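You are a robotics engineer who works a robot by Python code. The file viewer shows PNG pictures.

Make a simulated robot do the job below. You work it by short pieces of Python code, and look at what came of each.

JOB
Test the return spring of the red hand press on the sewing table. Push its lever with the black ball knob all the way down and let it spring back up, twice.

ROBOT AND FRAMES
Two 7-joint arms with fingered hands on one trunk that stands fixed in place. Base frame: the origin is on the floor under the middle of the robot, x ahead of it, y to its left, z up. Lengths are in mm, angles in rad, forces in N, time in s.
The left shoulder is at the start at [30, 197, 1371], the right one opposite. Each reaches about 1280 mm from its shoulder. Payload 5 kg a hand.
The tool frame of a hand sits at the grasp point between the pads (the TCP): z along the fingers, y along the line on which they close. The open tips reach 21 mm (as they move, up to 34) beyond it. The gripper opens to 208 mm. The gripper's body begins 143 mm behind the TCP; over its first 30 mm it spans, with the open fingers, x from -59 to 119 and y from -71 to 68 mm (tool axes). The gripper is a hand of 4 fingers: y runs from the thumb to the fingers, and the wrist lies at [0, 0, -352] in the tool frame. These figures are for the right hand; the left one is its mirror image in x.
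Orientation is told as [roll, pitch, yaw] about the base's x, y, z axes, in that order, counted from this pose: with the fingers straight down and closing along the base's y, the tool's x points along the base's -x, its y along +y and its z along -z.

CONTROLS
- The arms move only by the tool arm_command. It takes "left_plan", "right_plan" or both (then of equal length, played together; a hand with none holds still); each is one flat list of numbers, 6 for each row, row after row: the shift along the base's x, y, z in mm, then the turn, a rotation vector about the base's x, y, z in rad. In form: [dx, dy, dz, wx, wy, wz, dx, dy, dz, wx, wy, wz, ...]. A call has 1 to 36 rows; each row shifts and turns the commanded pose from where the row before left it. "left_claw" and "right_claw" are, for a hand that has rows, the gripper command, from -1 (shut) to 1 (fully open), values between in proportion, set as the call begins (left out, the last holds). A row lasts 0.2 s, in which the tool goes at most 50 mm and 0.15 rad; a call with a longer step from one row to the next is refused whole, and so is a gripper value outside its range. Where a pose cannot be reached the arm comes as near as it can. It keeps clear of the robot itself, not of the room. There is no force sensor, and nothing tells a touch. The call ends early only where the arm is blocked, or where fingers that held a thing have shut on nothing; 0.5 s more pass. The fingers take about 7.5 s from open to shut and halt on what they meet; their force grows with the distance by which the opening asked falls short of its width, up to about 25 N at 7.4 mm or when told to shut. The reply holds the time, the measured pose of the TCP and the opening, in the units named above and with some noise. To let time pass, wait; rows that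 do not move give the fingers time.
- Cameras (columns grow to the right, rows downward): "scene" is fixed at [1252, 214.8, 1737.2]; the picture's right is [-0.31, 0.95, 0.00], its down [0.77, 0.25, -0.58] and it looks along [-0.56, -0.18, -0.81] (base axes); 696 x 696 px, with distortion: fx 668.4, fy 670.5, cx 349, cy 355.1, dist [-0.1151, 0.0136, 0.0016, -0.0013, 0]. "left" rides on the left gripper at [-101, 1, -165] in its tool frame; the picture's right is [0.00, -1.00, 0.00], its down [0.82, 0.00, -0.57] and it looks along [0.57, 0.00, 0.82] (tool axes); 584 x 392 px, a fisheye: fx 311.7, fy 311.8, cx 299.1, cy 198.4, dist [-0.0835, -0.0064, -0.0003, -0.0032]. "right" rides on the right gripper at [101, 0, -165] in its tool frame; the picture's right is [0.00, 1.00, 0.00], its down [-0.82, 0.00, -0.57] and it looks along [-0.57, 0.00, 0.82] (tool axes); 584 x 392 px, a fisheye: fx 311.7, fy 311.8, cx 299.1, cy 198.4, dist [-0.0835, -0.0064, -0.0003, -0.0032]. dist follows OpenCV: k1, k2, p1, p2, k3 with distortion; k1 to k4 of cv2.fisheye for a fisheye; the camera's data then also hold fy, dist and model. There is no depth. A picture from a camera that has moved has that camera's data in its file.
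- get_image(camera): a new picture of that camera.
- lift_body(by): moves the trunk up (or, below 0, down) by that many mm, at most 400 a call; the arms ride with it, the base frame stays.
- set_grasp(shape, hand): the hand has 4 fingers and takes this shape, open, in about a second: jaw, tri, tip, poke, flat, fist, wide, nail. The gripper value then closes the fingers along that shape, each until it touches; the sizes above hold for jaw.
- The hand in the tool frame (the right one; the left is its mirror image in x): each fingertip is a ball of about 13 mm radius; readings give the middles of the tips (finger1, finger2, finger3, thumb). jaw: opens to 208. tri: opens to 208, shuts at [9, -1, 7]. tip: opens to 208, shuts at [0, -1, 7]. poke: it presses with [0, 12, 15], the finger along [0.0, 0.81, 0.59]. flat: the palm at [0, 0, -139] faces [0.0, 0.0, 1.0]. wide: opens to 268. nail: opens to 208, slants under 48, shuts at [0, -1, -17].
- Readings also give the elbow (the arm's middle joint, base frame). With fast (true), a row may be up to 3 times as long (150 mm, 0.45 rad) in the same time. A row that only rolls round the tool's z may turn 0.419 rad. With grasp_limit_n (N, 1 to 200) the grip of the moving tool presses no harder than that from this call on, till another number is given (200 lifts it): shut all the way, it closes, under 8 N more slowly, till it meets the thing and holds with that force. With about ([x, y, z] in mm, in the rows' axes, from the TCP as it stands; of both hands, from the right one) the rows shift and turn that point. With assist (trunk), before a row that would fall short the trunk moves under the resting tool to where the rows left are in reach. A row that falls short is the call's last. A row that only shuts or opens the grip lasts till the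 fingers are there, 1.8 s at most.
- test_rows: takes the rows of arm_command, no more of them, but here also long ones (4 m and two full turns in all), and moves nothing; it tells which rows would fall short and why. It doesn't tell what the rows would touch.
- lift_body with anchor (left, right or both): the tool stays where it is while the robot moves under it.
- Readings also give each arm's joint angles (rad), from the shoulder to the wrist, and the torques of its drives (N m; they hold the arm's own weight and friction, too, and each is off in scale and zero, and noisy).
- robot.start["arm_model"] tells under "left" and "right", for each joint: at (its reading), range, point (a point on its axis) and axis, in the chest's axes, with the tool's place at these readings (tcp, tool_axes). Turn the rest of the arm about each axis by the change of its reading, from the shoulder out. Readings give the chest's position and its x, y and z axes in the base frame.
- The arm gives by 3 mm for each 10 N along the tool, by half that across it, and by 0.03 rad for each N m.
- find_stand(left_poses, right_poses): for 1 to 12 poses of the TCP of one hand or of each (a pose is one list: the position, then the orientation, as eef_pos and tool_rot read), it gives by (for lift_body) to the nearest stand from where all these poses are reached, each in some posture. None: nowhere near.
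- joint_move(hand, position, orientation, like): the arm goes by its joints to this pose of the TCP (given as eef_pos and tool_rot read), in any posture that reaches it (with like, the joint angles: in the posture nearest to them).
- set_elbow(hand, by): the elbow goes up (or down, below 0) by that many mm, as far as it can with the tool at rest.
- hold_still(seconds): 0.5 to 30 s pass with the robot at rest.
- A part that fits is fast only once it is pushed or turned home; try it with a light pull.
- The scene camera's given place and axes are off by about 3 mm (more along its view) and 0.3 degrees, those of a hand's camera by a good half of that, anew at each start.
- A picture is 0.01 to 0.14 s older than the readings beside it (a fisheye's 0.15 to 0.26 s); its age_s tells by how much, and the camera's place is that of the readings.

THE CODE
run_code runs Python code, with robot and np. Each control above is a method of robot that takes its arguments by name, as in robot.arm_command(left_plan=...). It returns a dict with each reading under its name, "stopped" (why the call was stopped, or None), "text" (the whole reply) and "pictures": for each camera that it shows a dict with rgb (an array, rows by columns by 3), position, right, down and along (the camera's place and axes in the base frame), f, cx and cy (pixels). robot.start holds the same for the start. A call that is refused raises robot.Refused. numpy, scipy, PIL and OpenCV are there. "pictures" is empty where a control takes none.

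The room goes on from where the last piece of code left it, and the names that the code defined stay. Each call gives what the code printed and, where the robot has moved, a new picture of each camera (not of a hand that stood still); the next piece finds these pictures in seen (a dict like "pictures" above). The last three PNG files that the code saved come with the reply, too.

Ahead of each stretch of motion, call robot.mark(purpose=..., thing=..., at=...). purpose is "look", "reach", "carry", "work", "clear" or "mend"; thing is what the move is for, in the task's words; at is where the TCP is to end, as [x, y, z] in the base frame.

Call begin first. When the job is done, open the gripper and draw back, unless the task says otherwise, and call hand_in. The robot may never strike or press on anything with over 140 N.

Request:
begin()

```text
The code runs in /workdir/runs/start0.
time: 0.0
left_eef_pos: [758.7, 290.7, 1264.3]
left_tool_rot: [0.001, -0.002, -0.001]
left_opening: 207.7
left_shape: jaw
left_fingertips: [[-37.0, 116.7, 8.4], [0.3, 117.4, 8.3], [36.7, 117.4, 8.0], [0.0, -119.8, 5.9]]
left_joint angles: [-0.098, 0.597, -0.183, 1.332, -0.26, 1.213, 1.607]
left_joint torques: [-16.92, -30.24, 4.88, -16.17, -0.19, 0.51, -0.08]
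left_elbow: [333.4, 305.8, 1726.5]
right_eef_pos: [747.8, -262.1, 1207.2]
right_tool_rot: [0.001, -0.001, 0.001]
right_opening: 207.7
right_shape: jaw
right_fingertips: [[37.0, 115.2, 9.3], [0.1, 115.7, 8.7], [-36.5, 115.8, 9.1], [0.6, -118.8, 5.5]]
right_joint angles: [0.068, 0.616, 0.122, 1.45, -0.471, 1.136, -1.325]
right_joint torques: [-15.47, -45.29, 12.36, -18.83, 0.16, 0.16, 0.32]
right_elbow: [341.2, -339.8, 1710.4]
trunk travel left (down, up): [-223.0, 267.0]
chest position: [-1.8, -6.0, 1372.9]
chest axes: [[1.0, -0.0001, 0.0016], [0.0001, 1.0, 0.0048], [-0.0016, -0.0048, 1.0]]
at 0 s; pictures: scene, right, left
```

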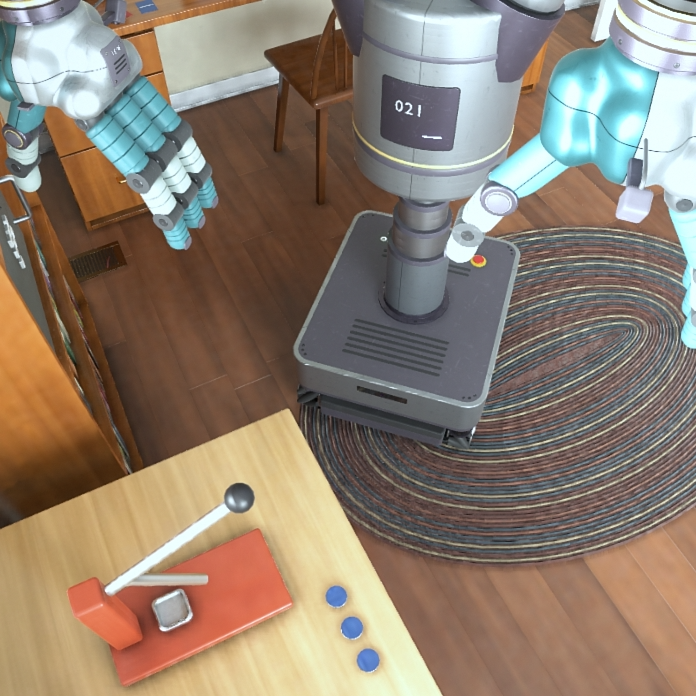

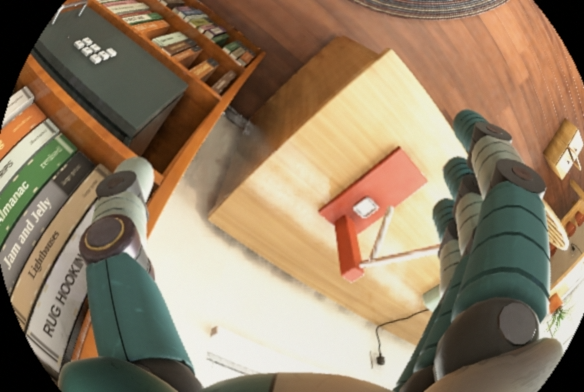

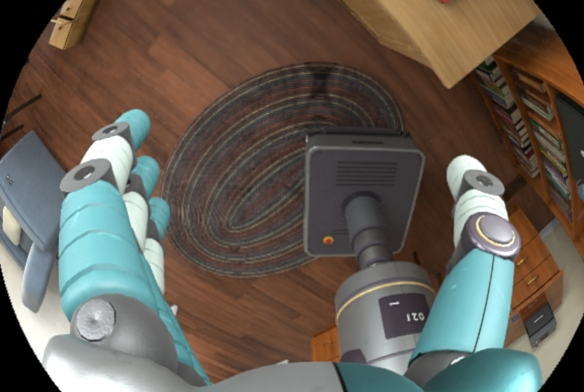

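```python
import cv2, json
from PIL import Image
S=robot.start
print(S.keys())
for k,p in S['pictures'].items():
    print(k,{a:(b if a!='rgb' else b.shape) for a,b in p.items()})
print(json.dumps(S['arm_model']))
def crop(p,box,sc,name):
    im=Image.fromarray(p['rgb']).crop(box)
    im=im.resize((im.width*sc,im.height*sc),Image.BICUBIC); im.save(name)
crop(S['pictures']['scene'],(40,450,400,696),4,'a.png')
crop(S['pictures']['right'],(300,130,480,310),6,'b.png')
```

```text
dict_keys(['stopped', 'text', 'time', 'left_eef_pos', 'left_tool_rot', 'left_opening', 'left_shape', 'left_fingertips', 'left_joint angles', 'left_joint torques', 'left_elbow', 'right_eef_pos', 'right_tool_rot', 'right_opening', 'right_shape', 'right_fingertips', 'right_joint angles', 'right_joint torques', 'right_elbow', 'trunk travel left (down, up)', 'chest position', 'chest axes', 'pictures', 'arm_model'])
scene {'position': array([1252. ,  214.8, 1737.2]), 'right': array([-0.3141,  0.9494,  0.    ]), 'down': array([ 0.7703,  0.2548, -0.5846]), 'along': array([-0.555 , -0.1836, -0.8113]), 'f': 668.4, 'cx': 349.0, 'cy': 355.1, 'fy': 670.5, 'dist': array([-0.1151,  0.0136,  0.0016, -0.0013,  0.    ]), 'model': 'radial', 'age_s': 0.029, 'rgb': (696, 696, 3)}
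right {'position': array([ 646. , -264.2, 1372.3]), 'right': array([4.8e-03, 1.0e+00, 5.0e-04]), 'down': array([ 0.8198, -0.0042,  0.5726]), 'along': array([ 0.5726, -0.0023, -0.8198]), 'f': 311.7, 'cx': 299.1, 'cy': 198.4, 'fy': 311.8, 'dist': array([-0.0835, -0.0064, -0.0003, -0.0032]), 'model': 'fisheye', 'age_s': 0.169, 'rgb': (392, 584, 3)}
left {'position': array([ 859.2,  291.2, 1430.6]), 'right': array([ 4.7e-03, -1.0e+00, -6.0e-04]), 'down': array([-0.8214, -0.0041,  0.5704]), 'along': array([-0.5704, -0.0023, -0.8214]), 'f': 311.7, 'cx': 299.1, 'cy': 198.4, 'fy': 311.8, 'dist': array([-0.0835, -0.0064, -0.0003, -0.0032]), 'model': 'fisheye', 'age_s': 0.231, 'rgb': (392, 584, 3)}
{"left": {"at": [-0.09687, 0.5976, -0.18378, 1.33099, -0.25936, 1.21335, 1.60675], "range": [[-2.25147, 2.25147], [-1.46608, 2.05949], [-2.56563, 2.56563], [0.03491, 2.56563], [-2.86234, 2.86234], [-2.00713, 2.00713], [-3.00197, 3.00197]], "point": [[31.9, 141.7, -170.1], [32.2, 203.5, -3.2], [112.7, 237.4, 110.6], [336.3, 312.4, 352.3], [483.5, 318.1, 341.5], [764.4, 307.1, 235.9], [764.3, 306.5, 165.9]], "axis": [[0.0015, 0.3475, 0.9377], [0.0962, 0.9333, -0.346], [-0.5613, -0.2362, -0.7932], [-0.0556, 0.967, -0.2486], [-0.9355, 0.0366, 0.3515], [0.0358, 0.9993, -0.0088], [0.002, 0.0087, 1.0]], "slides": [false, false, false, false, false, false, false], "tcp": [763.7, 304.0, -116.2], "tool_axes": [[-1.0, -0.0001, 0.002], [-0.0001, 1.0, -0.0087], [-0.002, -0.0087, -1.0]]}, "right": {"at": [0.06859, 0.61697, 0.12305, 1.45089, -0.47176, 1.13586, -1.32401], "range": [[-2.25147, 2.25147], [-1.46608, 2.05949], [-2.56563, 2.56563], [0.03491, 2.56563], [-2.86234, 2.86234], [-2.00713, 2.00713], [-3.00197, 3.00197]], "point": [[31.9, -130.0, -168.8], [32.2, -190.2, -1.3], [115.2, -235.2, 106.8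], [344.0, -329.0, 336.7], [488.7, -313.0, 311.5], [752.5, -247.5, 183.9], [752.4, -248.1, 113.9]], "axis": [[-0.0015, 0.3383, -0.941], [0.0691, 0.9388, 0.3374], [0.5784, -0.3133, 0.7533], [-0.0312, 0.9142, 0.4042], [0.8786, 0.2179, -0.4251], [-0.2444, 0.9696, -0.0081], [-0.002, -0.0088, -1.0]], "slides": [false, false, false, false, false, false, false], "tcp": [751.8, -250.6, -168.3], "tool_axes": [[-1.0, -0.0002, 0.002], [-0.0002, 1.0, -0.0088], [-0.002, -0.0088, -1.0]]}}
at 0 s; pictures: a.png, b.png
```

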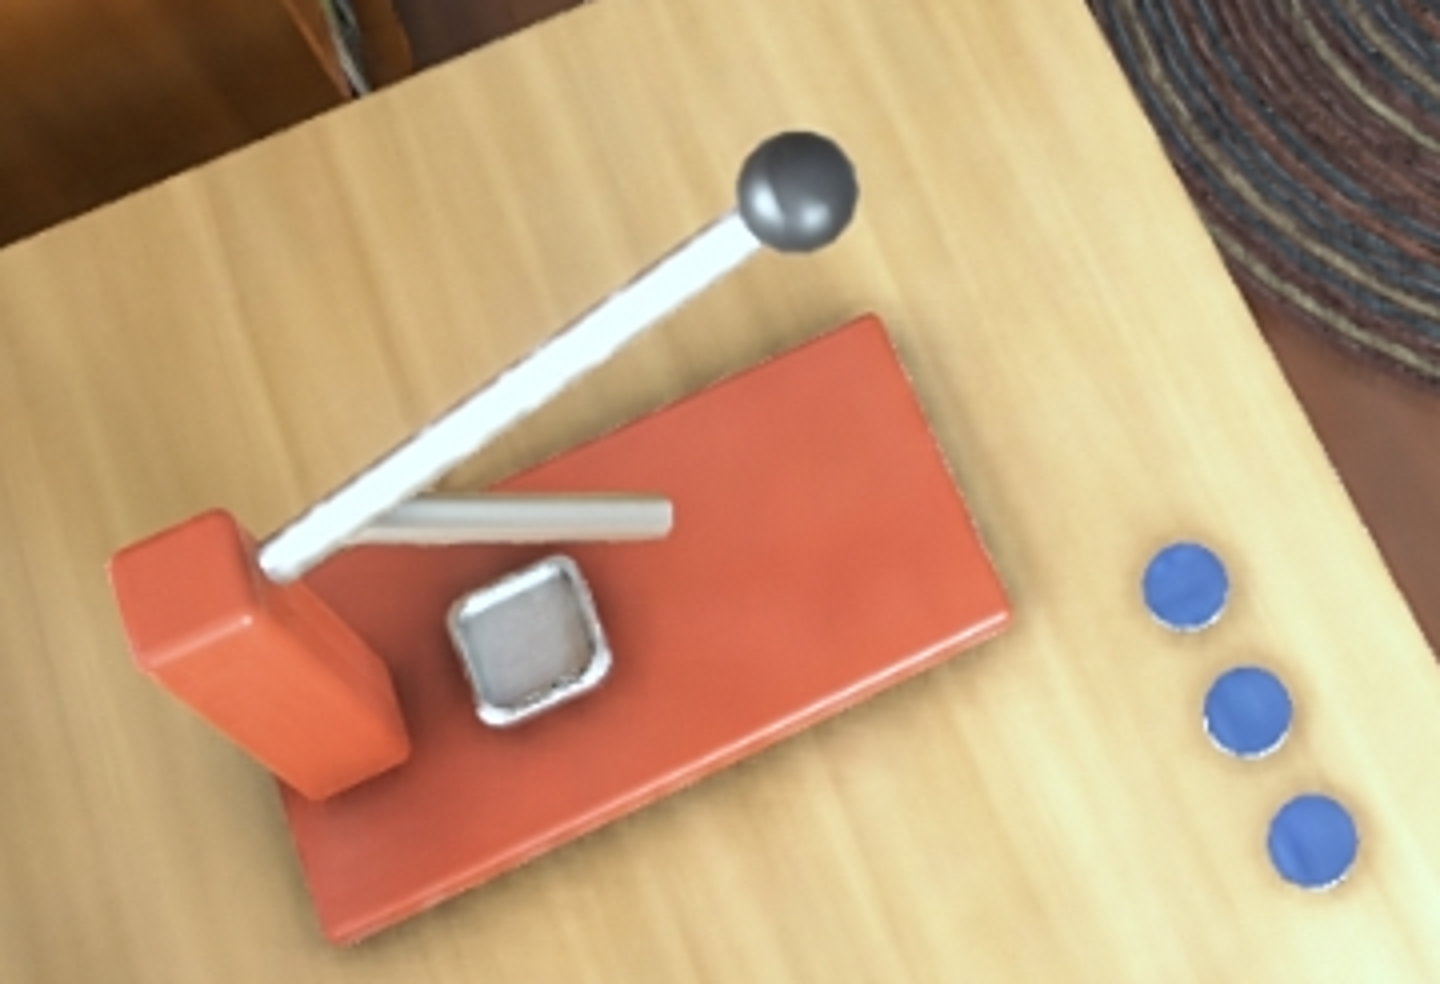

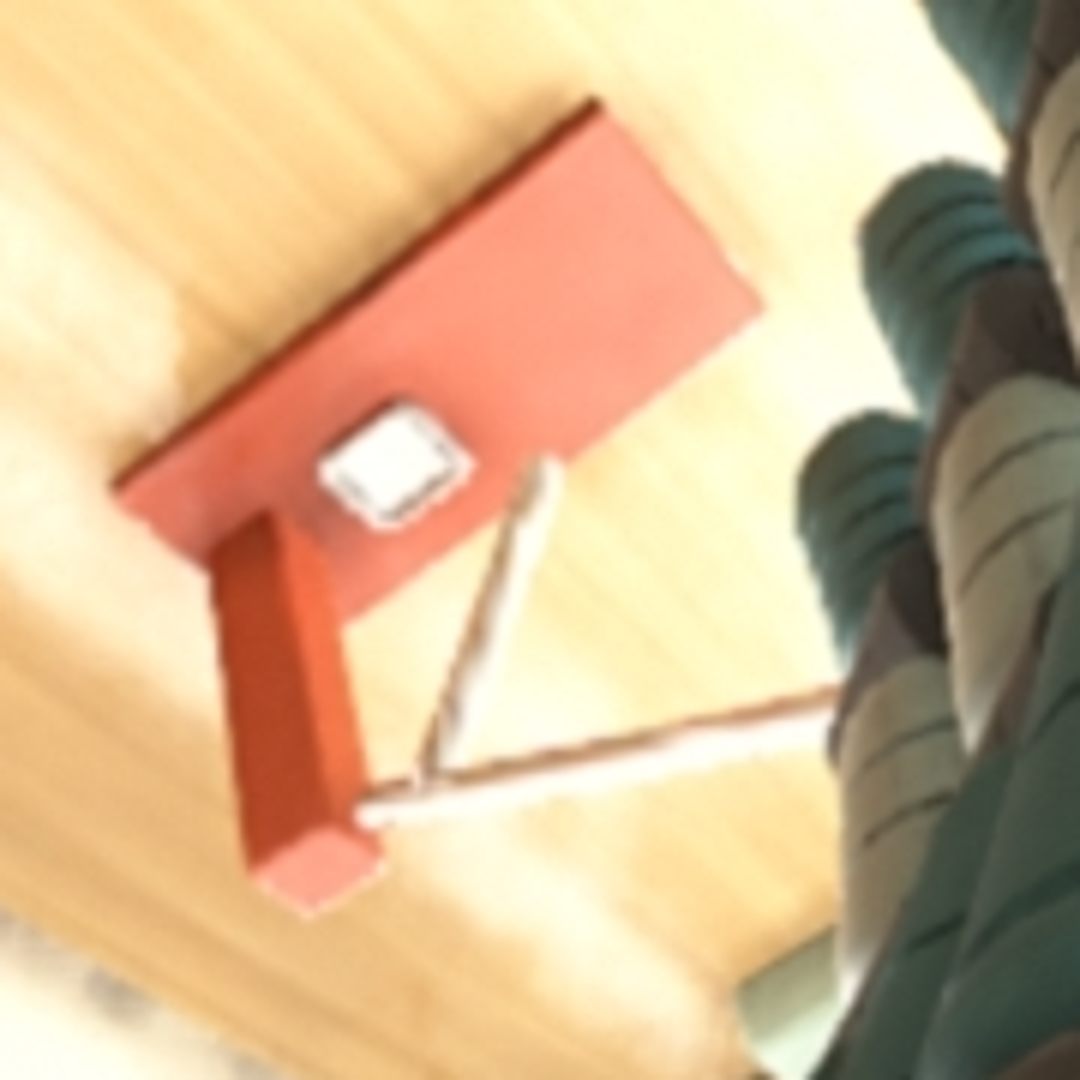

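```python
np.set_printoptions(precision=3,suppress=True)
def Kof(p): return np.array([[p['f'],0,p['cx']],[0,p['fy'],p['cy']],[0,0,1.]])
def Rof(p): return np.array([p['right'],p['down'],p['along']])
def ray(p,uv):
    pt=np.array([[uv]],float)
    if p['model']=='fisheye': n=cv2.fisheye.undistortPoints(pt,Kof(p),np.array(p['dist']))
    else: n=cv2.undistortPointsIter(pt,Kof(p),np.array(p['dist']),None,None,(3,100,1e-9))
    d=Rof(p).T@np.array([n[0,0,0],n[0,0,1],1]); return np.array(p['position']),d/np.linalg.norm(d)
def proj(p,X):
    X=np.atleast_2d(X).astype(float); c=(X-p['position'])@Rof(p).T
    if p['model']=='fisheye': uv,_=cv2.fisheye.projectPoints(c[None],np.zeros(3),np.zeros(3),Kof(p),np.array(p['dist']))
    else: uv,_=cv2.projectPoints(c,np.zeros(3),np.zeros(3),Kof(p),np.array(p['dist']))
    return uv.reshape(-1,2)
def tri(*rs):
    A=np.zeros((3,3));b=np.zeros(3)
    for o,d in rs:
        M=np.eye(3)-np.outer(d,d);A+=M;b+=M@o
    X=np.linalg.solve(A,b)
    return X,[np.linalg.norm(np.cross(X-o,d)) for o,d in rs]
sc=S['pictures']['scene'];rc=S['pictures']['right'];lc=S['pictures']['left']
def a(u,v): return (40+(u+.5)/4-.5,450+(v+.5)/4-.5)
def b(u,v): return (300+(u+.5)/6-.5,130+(v+.5)/6-.5)
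pairs={'c1':((875,313),(599,105)),'c2':((1012,612),(765,303)),'pivot':((272,563),(362,812)),'ramtip':((672,517),(545,460)),
'p1':((222,508),(335,828)),'p2':((252,620),(385,865)),'p3':((143,668),(308,915)),'p4':((108,560),(252,875)),'die':((530,640),(397,465))}
T={}
for k,(u,v) in pairs.items():
    T[k],e=tri(ray(sc,a(*u)),ray(rc,b(*v))); print(k,T[k],np.round(e,1))
print('table corner',tri(ray(sc,(289,408)),ray(rc,(391,48))))
print('table corner',tri(ray(sc,(289,408)),ray(lc,(448,87))))
# knob: scene ray with lever plane from right cam
o,d=ray(sc,a(797,191))
o2,d2=ray(rc,b(362,812));_,d3=ray(rc,b(830,712))
n=np.cross(d2,d3); t=(o2-o)@n/(d@n); Kb=o+t*d; print('knob',Kb,t, 'dia',t*np.arccos(ray(sc,a(737,191))[1]@ray(sc,a(858,191))[1]))
v=Kb-T['pivot'];print(v,np.linalg.norm(v),np.degrees(np.arctan2(v[2],np.hypot(*v[:2]))),np.degrees(np.arctan2(v[1],v[0])))
Image.fromarray(rc['rgb']).resize((1752,1176),Image.BICUBIC).save('a.png')
Image.fromarray(lc['rgb']).resize((1752,1176),Image.BICUBIC).save('b.png')
Image.fromarray(sc['rgb']).resize((1392,1392),Image.BICUBIC).save('c.png')
```

```text
c1 [934.604 -36.928 756.842] [0.2 0.2]
c2 [1023.323   53.78   754.94 ] [0.5 0.5]
pivot [1125.683 -136.59   931.026] [1.2 1.2]
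ramtip [1048.771  -58.305  826.549] [1.7 1.7]
p1 [1117.863 -150.854  946.572] [0.6 0.6]
p2 [1143.985 -128.143  941.697] [0.1 0.1]
p3 [1168.392 -152.659  942.823] [1. 1.]
p4 [1143.633 -177.061  944.546] [0.4 0.4]
die [1092.839 -102.923  771.034] [0.2 0.2]
table corner (array([709.421, -74.252, 739.548]), [np.float64(0.5963462431115545), np.float64(0.5963462431115802)])
table corner (array([720.378, -68.759, 757.935]), [np.float64(0.6662802099951816), np.float64(0.6662802099951872)])
knob [ 993.331   -4.337 1021.488] 791.943467015143 dia 34.58114298630226
[-132.352  132.253   90.462] 207.82530154213674 25.80308779502671 135.02152895261153
at 0 s; pictures: a.png, b.png, c.png
```

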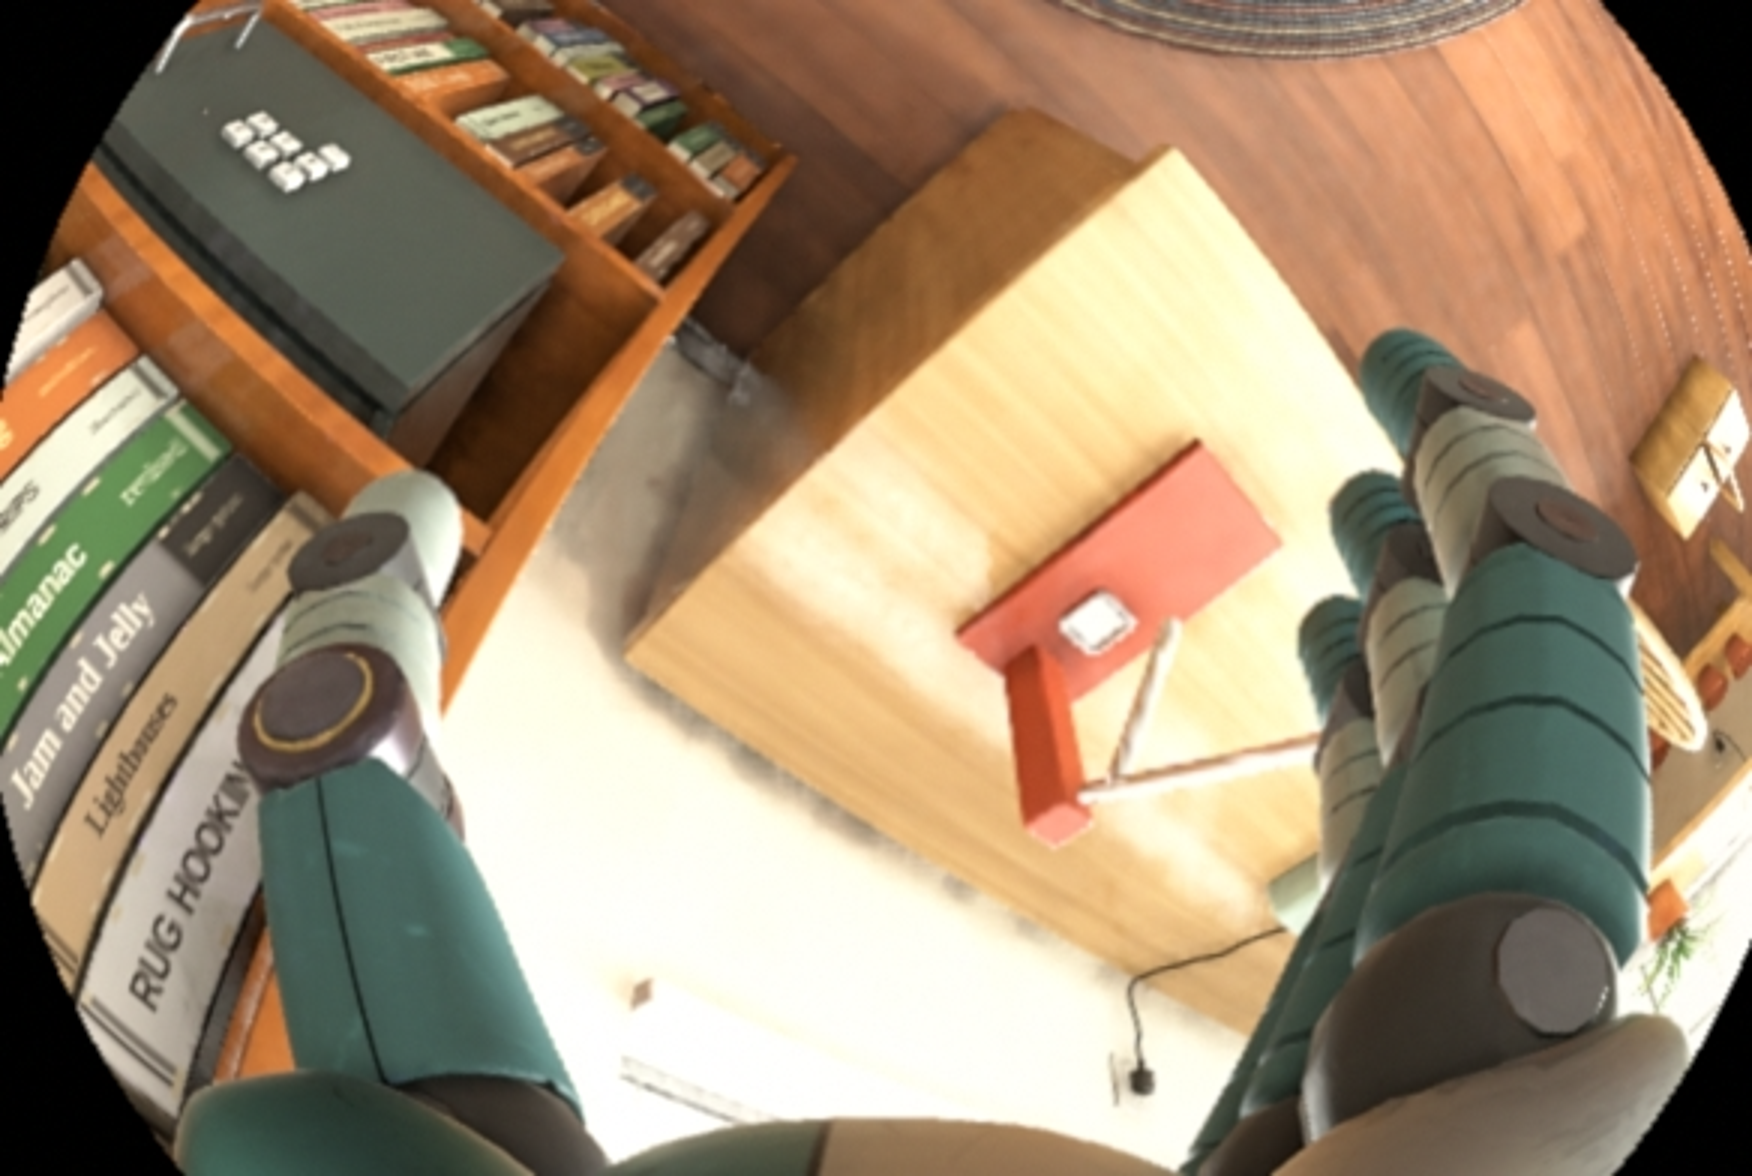

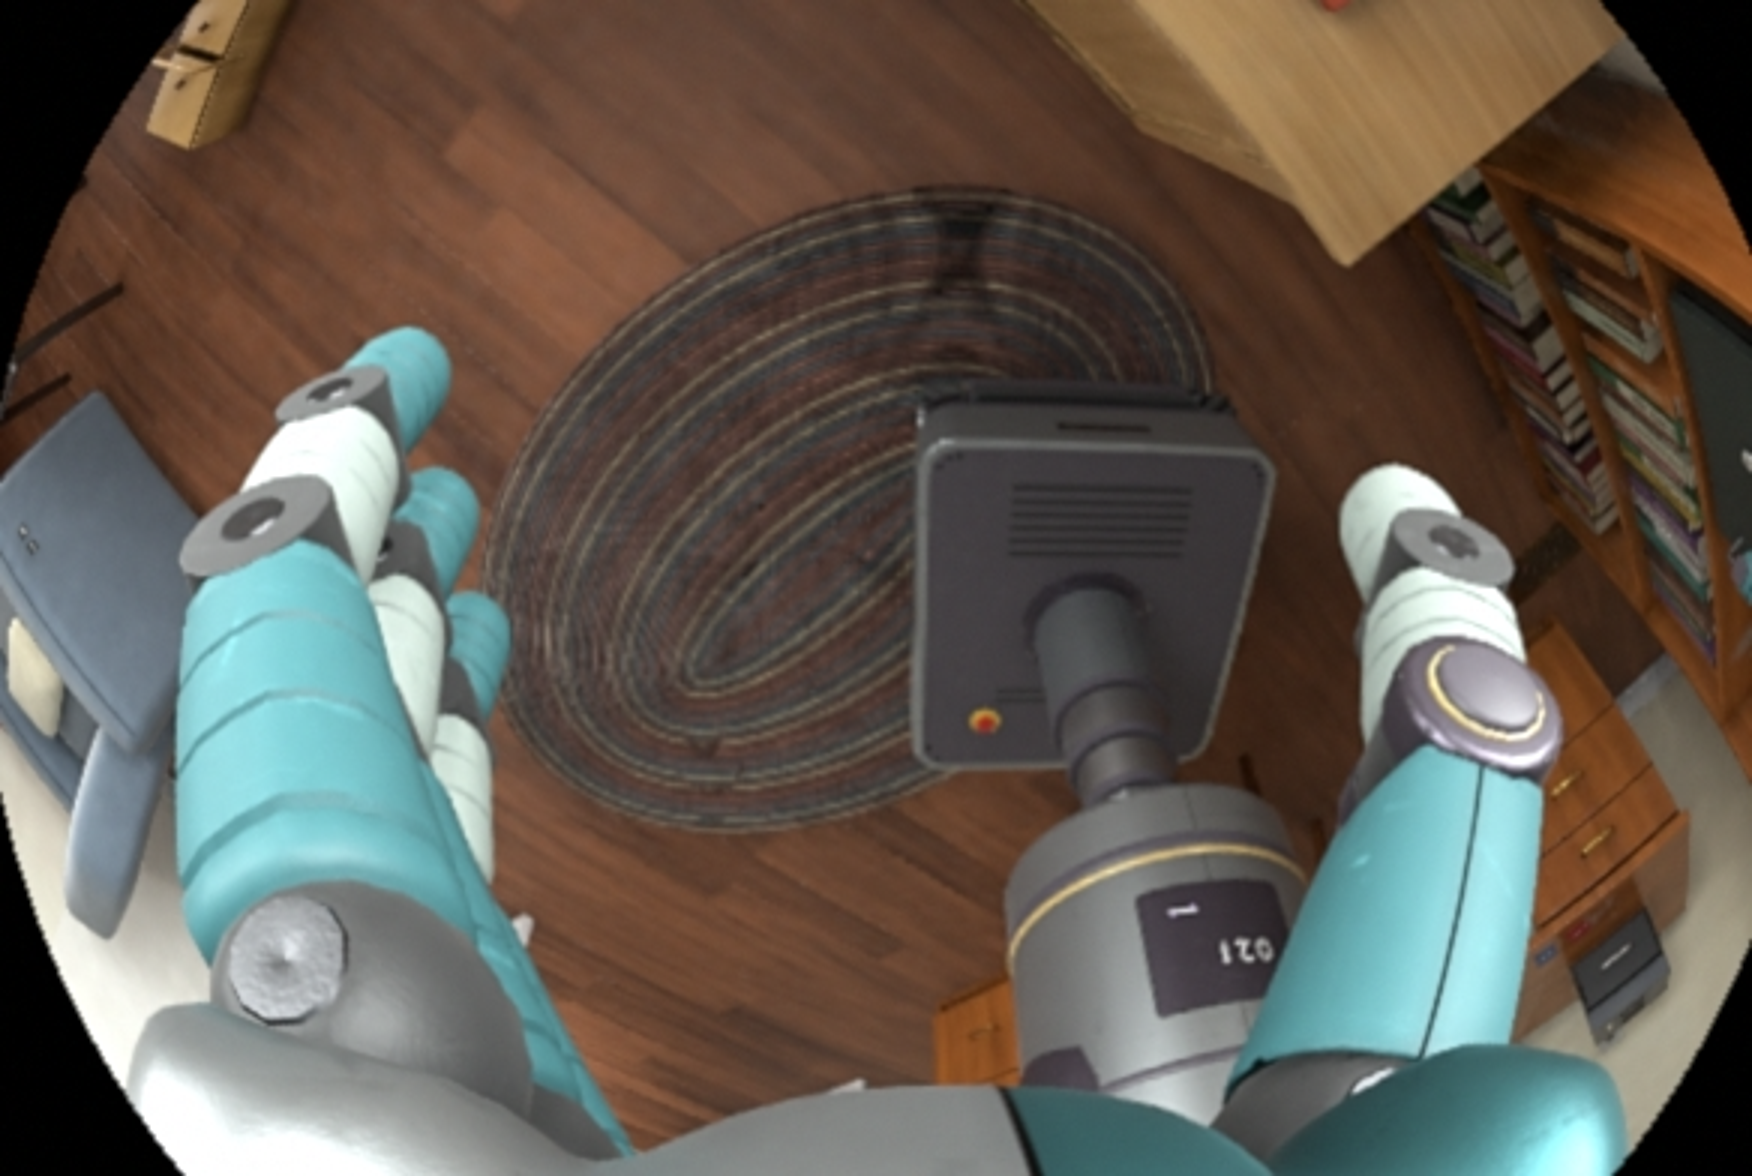

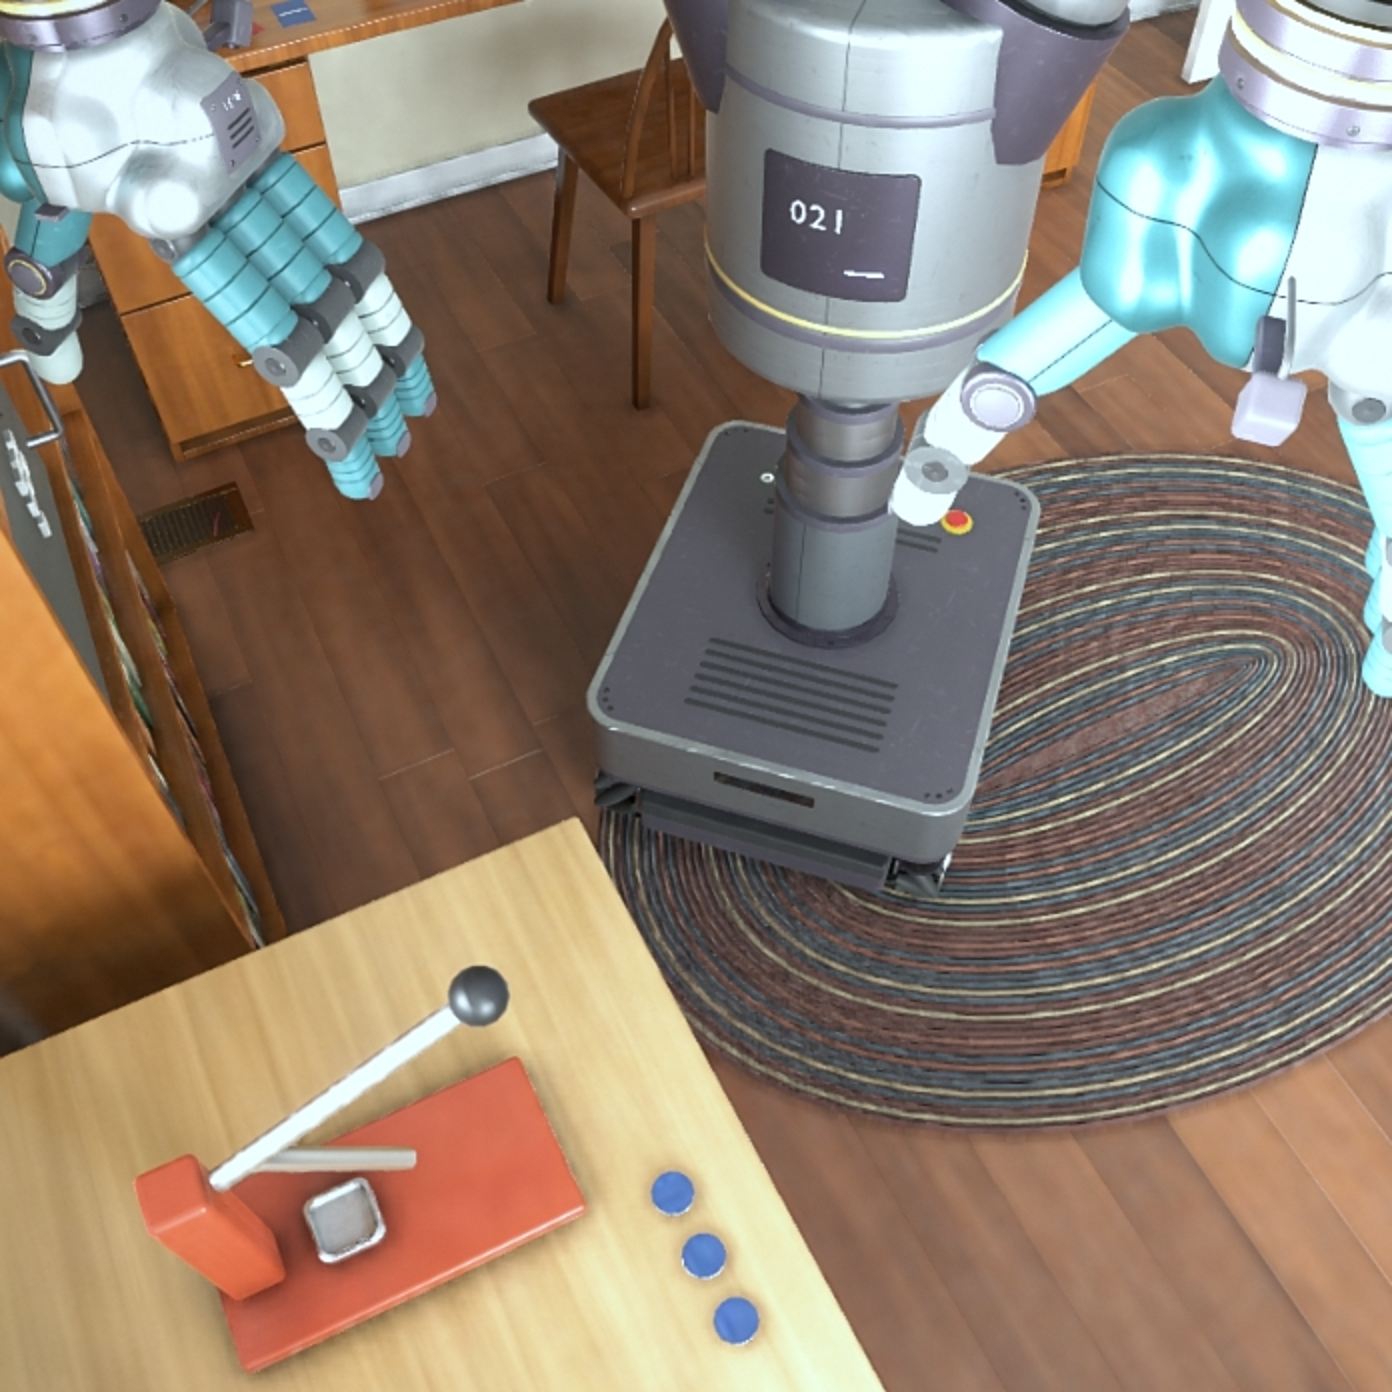

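```python
from scipy.spatial.transform import Rotation as Rot
R0=np.diag([-1.,1,-1])
def Rtool(rpy): return Rot.from_euler('xyz',rpy).as_matrix()@R0
def rpy_of(R): return Rot.from_matrix(R@R0).as_euler('xyz')
P=T['pivot'].copy(); U=np.array([-1,1,0])/2**.5; N=np.array([1,1,0])/2**.5; Z=np.array([0,0,1.])
def onplane(r,p0,n):
    o,d=r; return o+d*((p0-o)@n/(d@n))
def inpl(p,uv):
    X=onplane(ray(p,uv),P,N)-P; return np.array([X@U,X@Z])
print('scene ram',inpl(sc,a(400,518)),inpl(sc,a(672,517)))
print('right ram',inpl(rc,b(437,765)),inpl(rc,b(545,460)))
print('scene lever',inpl(sc,a(280,560)),inpl(sc,a(745,228)),inpl(sc,a(797,191)))
print('right lever',inpl(rc,b(362,810)),inpl(rc,b(830,708)))
print('die',inpl(sc,a(530,640)),inpl(rc,b(397,465)))
for k in T: print(k,(T[k]-P)@np.array([U,N,Z]).T)
RL=Rtool(S['left_tool_rot']);pL=np.array(S['left_eef_pos'])
def tl(uv,x):
    X=onplane(ray(lc,(uv[0]/3,uv[1]/3)),pL+RL[:,0]*x,RL[:,0]);return RL.T@(X-pL)
print('finger1 joints',tl((290,960),-53),tl((252,517),-52),tl((330,390),-51),'tip',tl((400,375),-37))
print('thumb joints',tl((1390,1125),-18),tl((1482,690),-18),tl((1455,542),-15),'tip',tl((1400,520),0))
crop(sc,(60,560,220,670),9,'a.png')
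```

```text
scene ram [39.755 -9.644] [ 111.199 -108.084]
right ram [32.096  0.861] [ 108.325 -103.421]
scene lever [ 3.399 -1.428] [169.631  82.008] [187.098  90.611]
right lever [-1.117 -0.838] [167.896  79.612]
die [  46.692 -161.539] [  47.473 -159.163]
c1 [ 205.585  -64.642 -174.184]
c2 [ 206.992   62.232 -176.086]
pivot [0. 0. 0.]
ramtip [ 109.74     0.97  -104.476]
p1 [ -4.557 -15.616  15.546]
p2 [-6.969 18.914 10.671]
p3 [-41.563  18.837  11.797]
p4 [-41.311 -15.925  13.52 ]
die [  47.03     0.582 -159.992]
finger1 joints [ -53.      42.376 -141.817] [-52.     88.991 -78.013] [-51.    105.379 -29.106] tip [-37.    114.979  13.274]
thumb joints [ -18.     -49.778 -141.009] [-18.    -94.223 -73.357] [ -15.    -118.74   -22.268] tip [   0.    -126.37    12.533]
at 0 s; pictures: a.png
```

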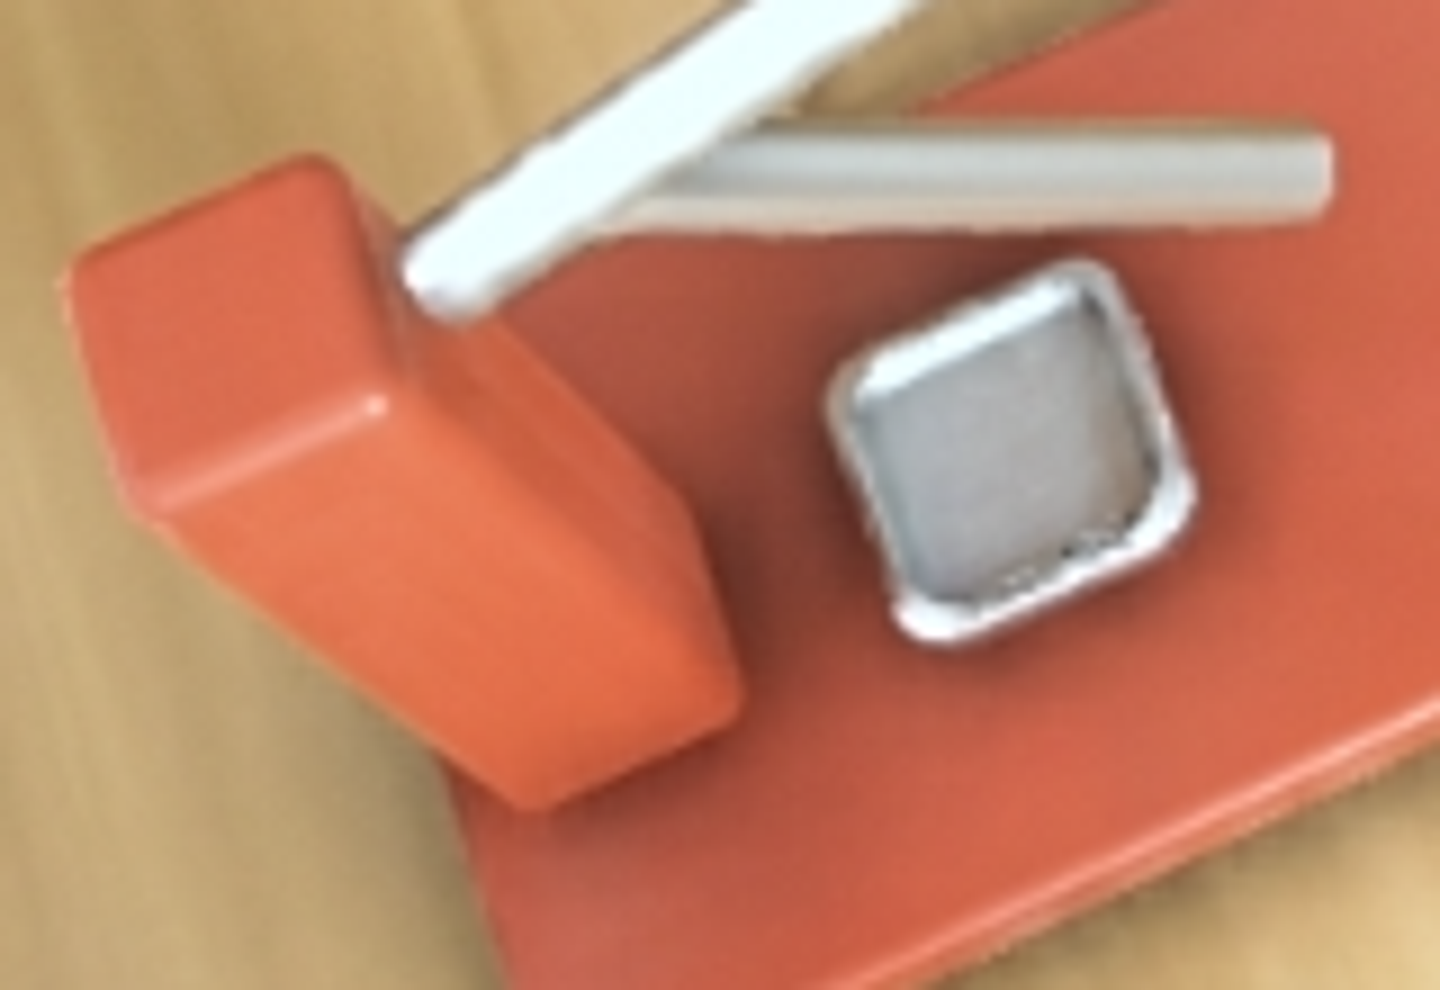

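```python
def Rpush(tilt):
    t=np.radians(tilt); z=-U*np.cos(t)-Z*np.sin(t); y=U*np.sin(t)-Z*np.cos(t); return np.column_stack([np.cross(y,z),y,z])
Rt=Rpush(12); print(Rt,rpy_of(Rt))
def knob(ang,P=P,L=208): 
    t=np.radians(ang); return P+L*(U*np.cos(t)+Z*np.sin(t))
bt=np.array([-18.5,70,-15])
hover=Kb-Rt@bt+Z*30; low=knob(-15)-Rt@bt
w=Rot.from_matrix(Rt@RL.T).as_rotvec(); print(hover,low,w,np.linalg.norm(w))
r=robot.test_rows(left_plan=list(hover-pL)+list(w)+list(low-hover)+[0,0,0]); print(r['text'])
r=robot.find_stand(left_poses=[list(hover)+list(rpy_of(Rt)),list(low)+list(rpy_of(Rt))]); print(r['text'])
```

```text
[[-0.707 -0.147  0.692]
 [-0.707  0.147 -0.692]
 [ 0.    -0.978 -0.208]] [-1.361  0.     0.785]
[1000.915  -38.084 1116.84 ] [991.201 -28.27  942.543] [-1.288 -0.531  0.657] 1.5403448408941336
every row is in reach
left fingertips at the last pose, as now bent (base frame): [[1008.0, 12.0, 824.0], [982.0, -14.0, 824.0], [956.0, -41.0, 825.0], [1015.0, -48.0, 1057.0]]
by: -200.0
at 0 s; pictures: scene
```

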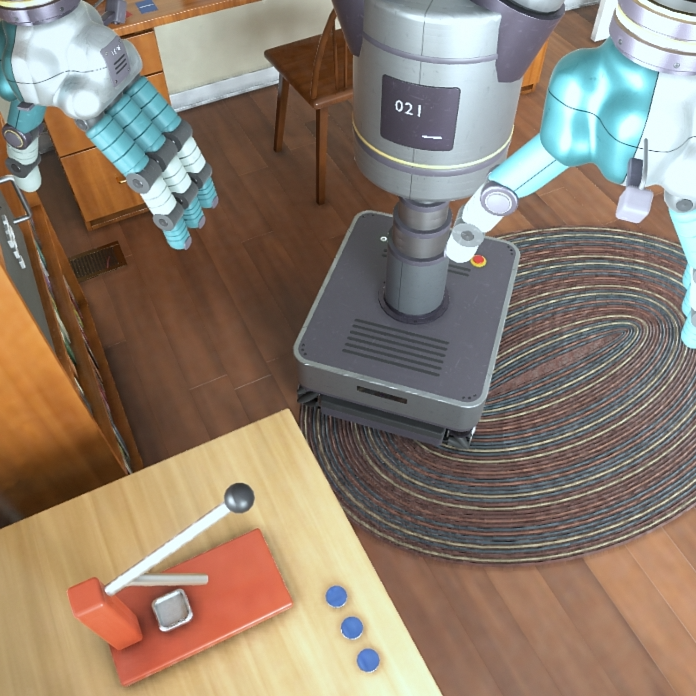

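```python
robot.mark(purpose='reach',thing='black ball knob of the press lever',at=[float(v) for v in hover])
r=robot.set_grasp(shape='flat',hand='left'); print(r['text'])
```

```text
time: 0.9
left_eef_pos: [759.0, 291.0, 1264.4]
left_tool_rot: [0.001, -0.002, -0.001]
left_opening: 201.8
left_shape: flat
left_fingertips: [[-36.2, 16.0, 21.7], [-0.6, 45.3, 26.7], [36.9, 16.0, 22.7], [0.3, 26.6, 6.0]]
left_joint angles: [-0.098, 0.597, -0.183, 1.332, -0.26, 1.211, 1.607]
left_joint torques: [-17.23, -30.31, 4.07, -16.48, -0.2, 0.47, -0.03]
left_elbow: [332.7, 303.5, 1730.2]
right_eef_pos: [747.8, -261.6, 1207.3]
right_tool_rot: [0.002, -0.001, 0.001]
right_opening: 207.7
right_shape: jaw
right_fingertips: [[37.0, 115.2, 9.3], [0.1, 115.7, 8.7], [-36.5, 115.8, 9.1], [0.6, -118.8, 5.5]]
right_joint angles: [0.07, 0.616, 0.124, 1.452, -0.471, 1.134, -1.325]
right_joint torques: [-15.81, -44.53, 12.61, -19.07, 0.27, 0.25, 0.3]
right_elbow: [343.4, -334.9, 1708.6]
trunk travel left (down, up): [-223.0, 267.0]
chest position: [-1.5, -5.7, 1372.9]
chest axes: [[1.0, 0.0, 0.0016], [0.0, 1.0, 0.0049], [-0.0016, -0.0049, 1.0]]
at 1 s; pictures: scene, left
```

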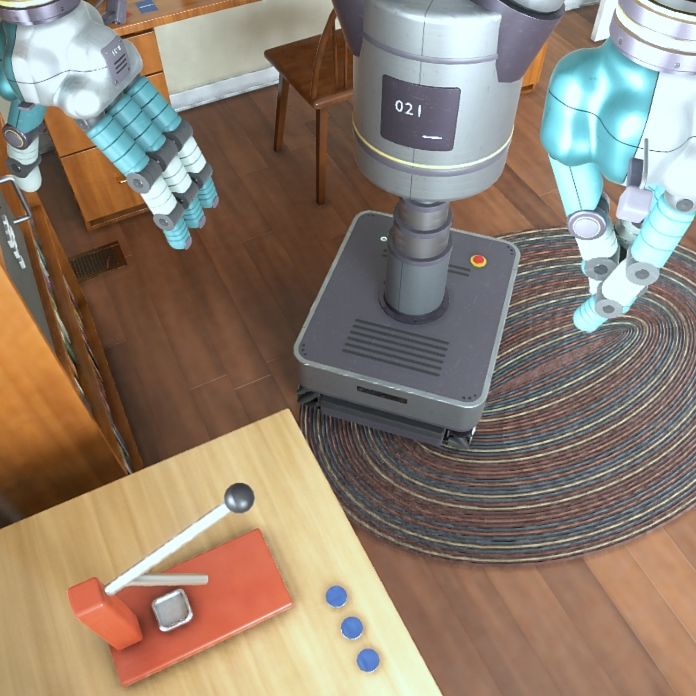

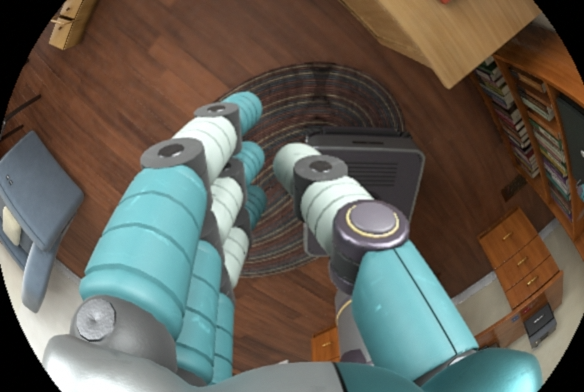

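```python
r=robot.get_image(camera='left'); print(r['text']); l1=r['pictures']['left']
r=robot.get_image(camera='scene'); s1=r['pictures']['scene']; print(r['text'])
crop(l1,(60,40,500,392),3,'a.png'); crop(s1,(500,100,696,360),5,'b.png')
```

```text
taken
taken
at 1 s; pictures: a.png, b.png
```

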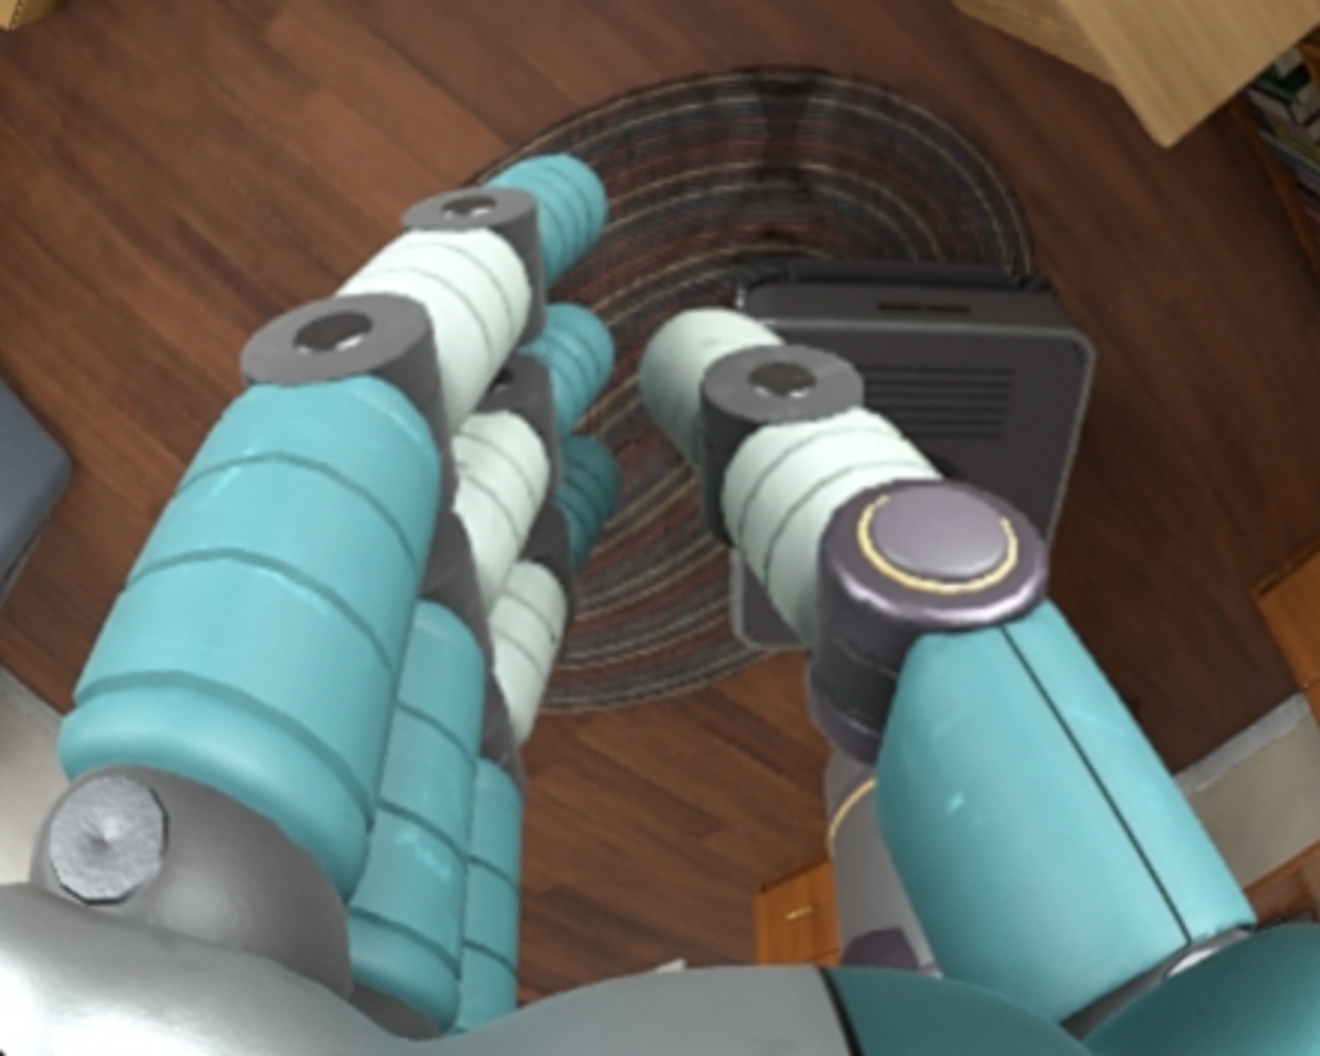

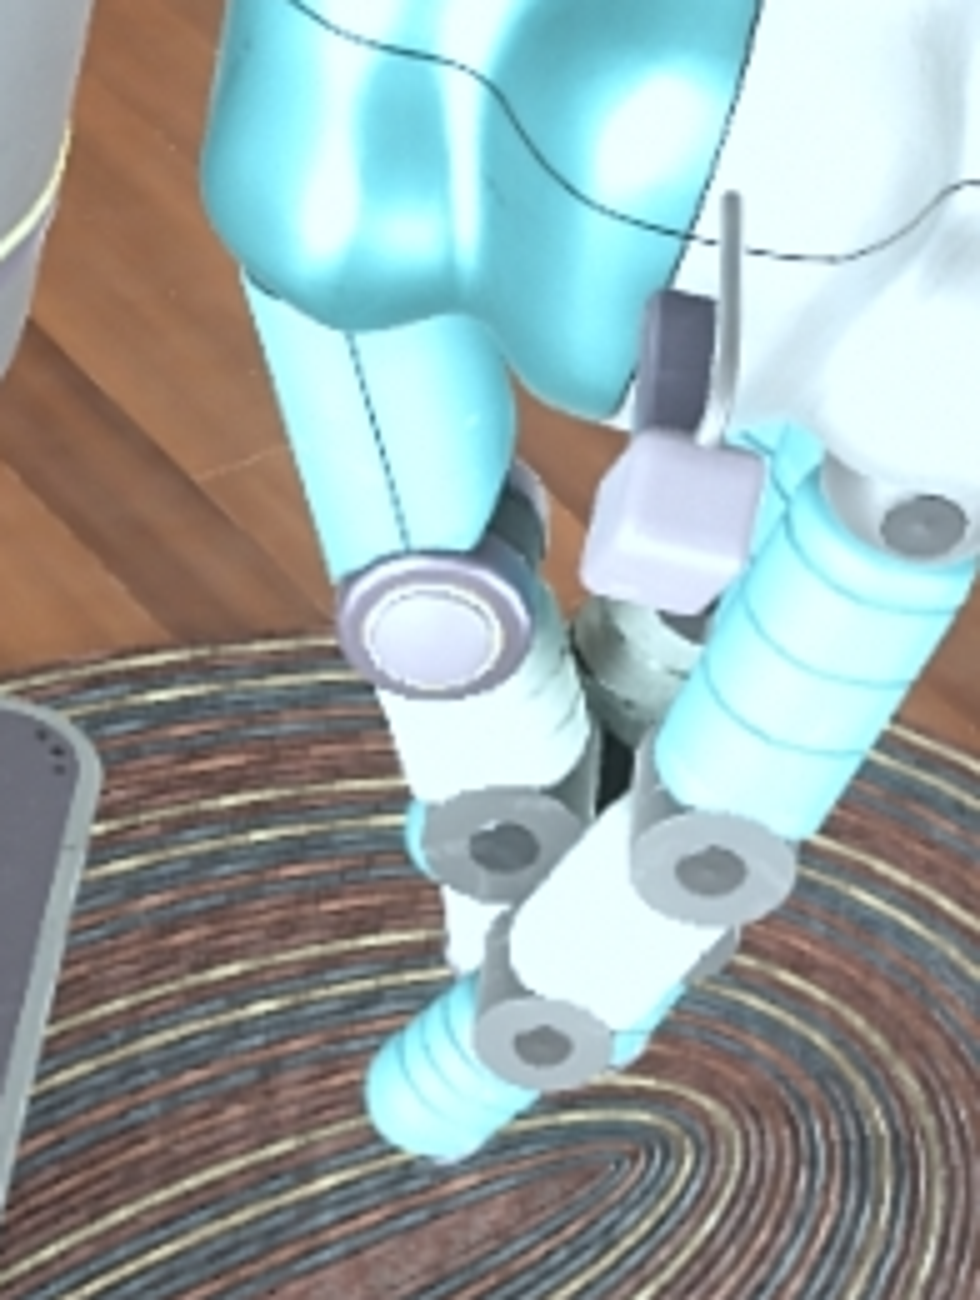

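```python
r=robot.hold_still(seconds=0.5); print(r['text']); cur=r
l1=robot.get_image(camera='left')['pictures']['left']
s1=robot.get_image(camera='scene')['pictures']['scene']
crop(l1,(60,40,500,392),3,'a.png'); crop(s1,(500,100,696,360),4,'b.png')
```

```text
time: 1.4
left_eef_pos: [759.0, 291.0, 1264.3]
left_tool_rot: [0.001, -0.002, -0.001]
left_opening: 201.8
left_shape: flat
left_fingertips: [[-37.1, 14.7, 21.6], [0.3, 45.7, 26.0], [37.1, 14.7, 21.3], [-0.3, 23.2, 6.8]]
left_joint angles: [-0.098, 0.597, -0.185, 1.332, -0.26, 1.211, 1.607]
left_joint torques: [-16.01, -30.16, 4.36, -16.49, 0.0, 0.42, -0.12]
left_elbow: [332.7, 303.5, 1730.2]
right_eef_pos: [747.8, -261.6, 1207.3]
right_tool_rot: [0.002, -0.001, 0.001]
right_opening: 207.7
right_shape: jaw
right_fingertips: [[37.0, 115.2, 9.3], [0.1, 115.7, 8.7], [-36.5, 115.8, 9.1], [0.6, -118.8, 5.5]]
right_joint angles: [0.07, 0.616, 0.124, 1.452, -0.471, 1.134, -1.325]
right_joint torques: [-15.74, -45.26, 12.71, -18.72, 0.19, 0.12, 0.36]
right_elbow: [343.4, -334.9, 1708.6]
trunk travel left (down, up): [-223.0, 267.0]
chest position: [-1.6, -5.7, 1372.9]
chest axes: [[1.0, 0.0, 0.0016], [0.0, 1.0, 0.0049], [-0.0016, -0.0049, 1.0]]
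at 1 s; pictures: scene, a.png, b.png
```

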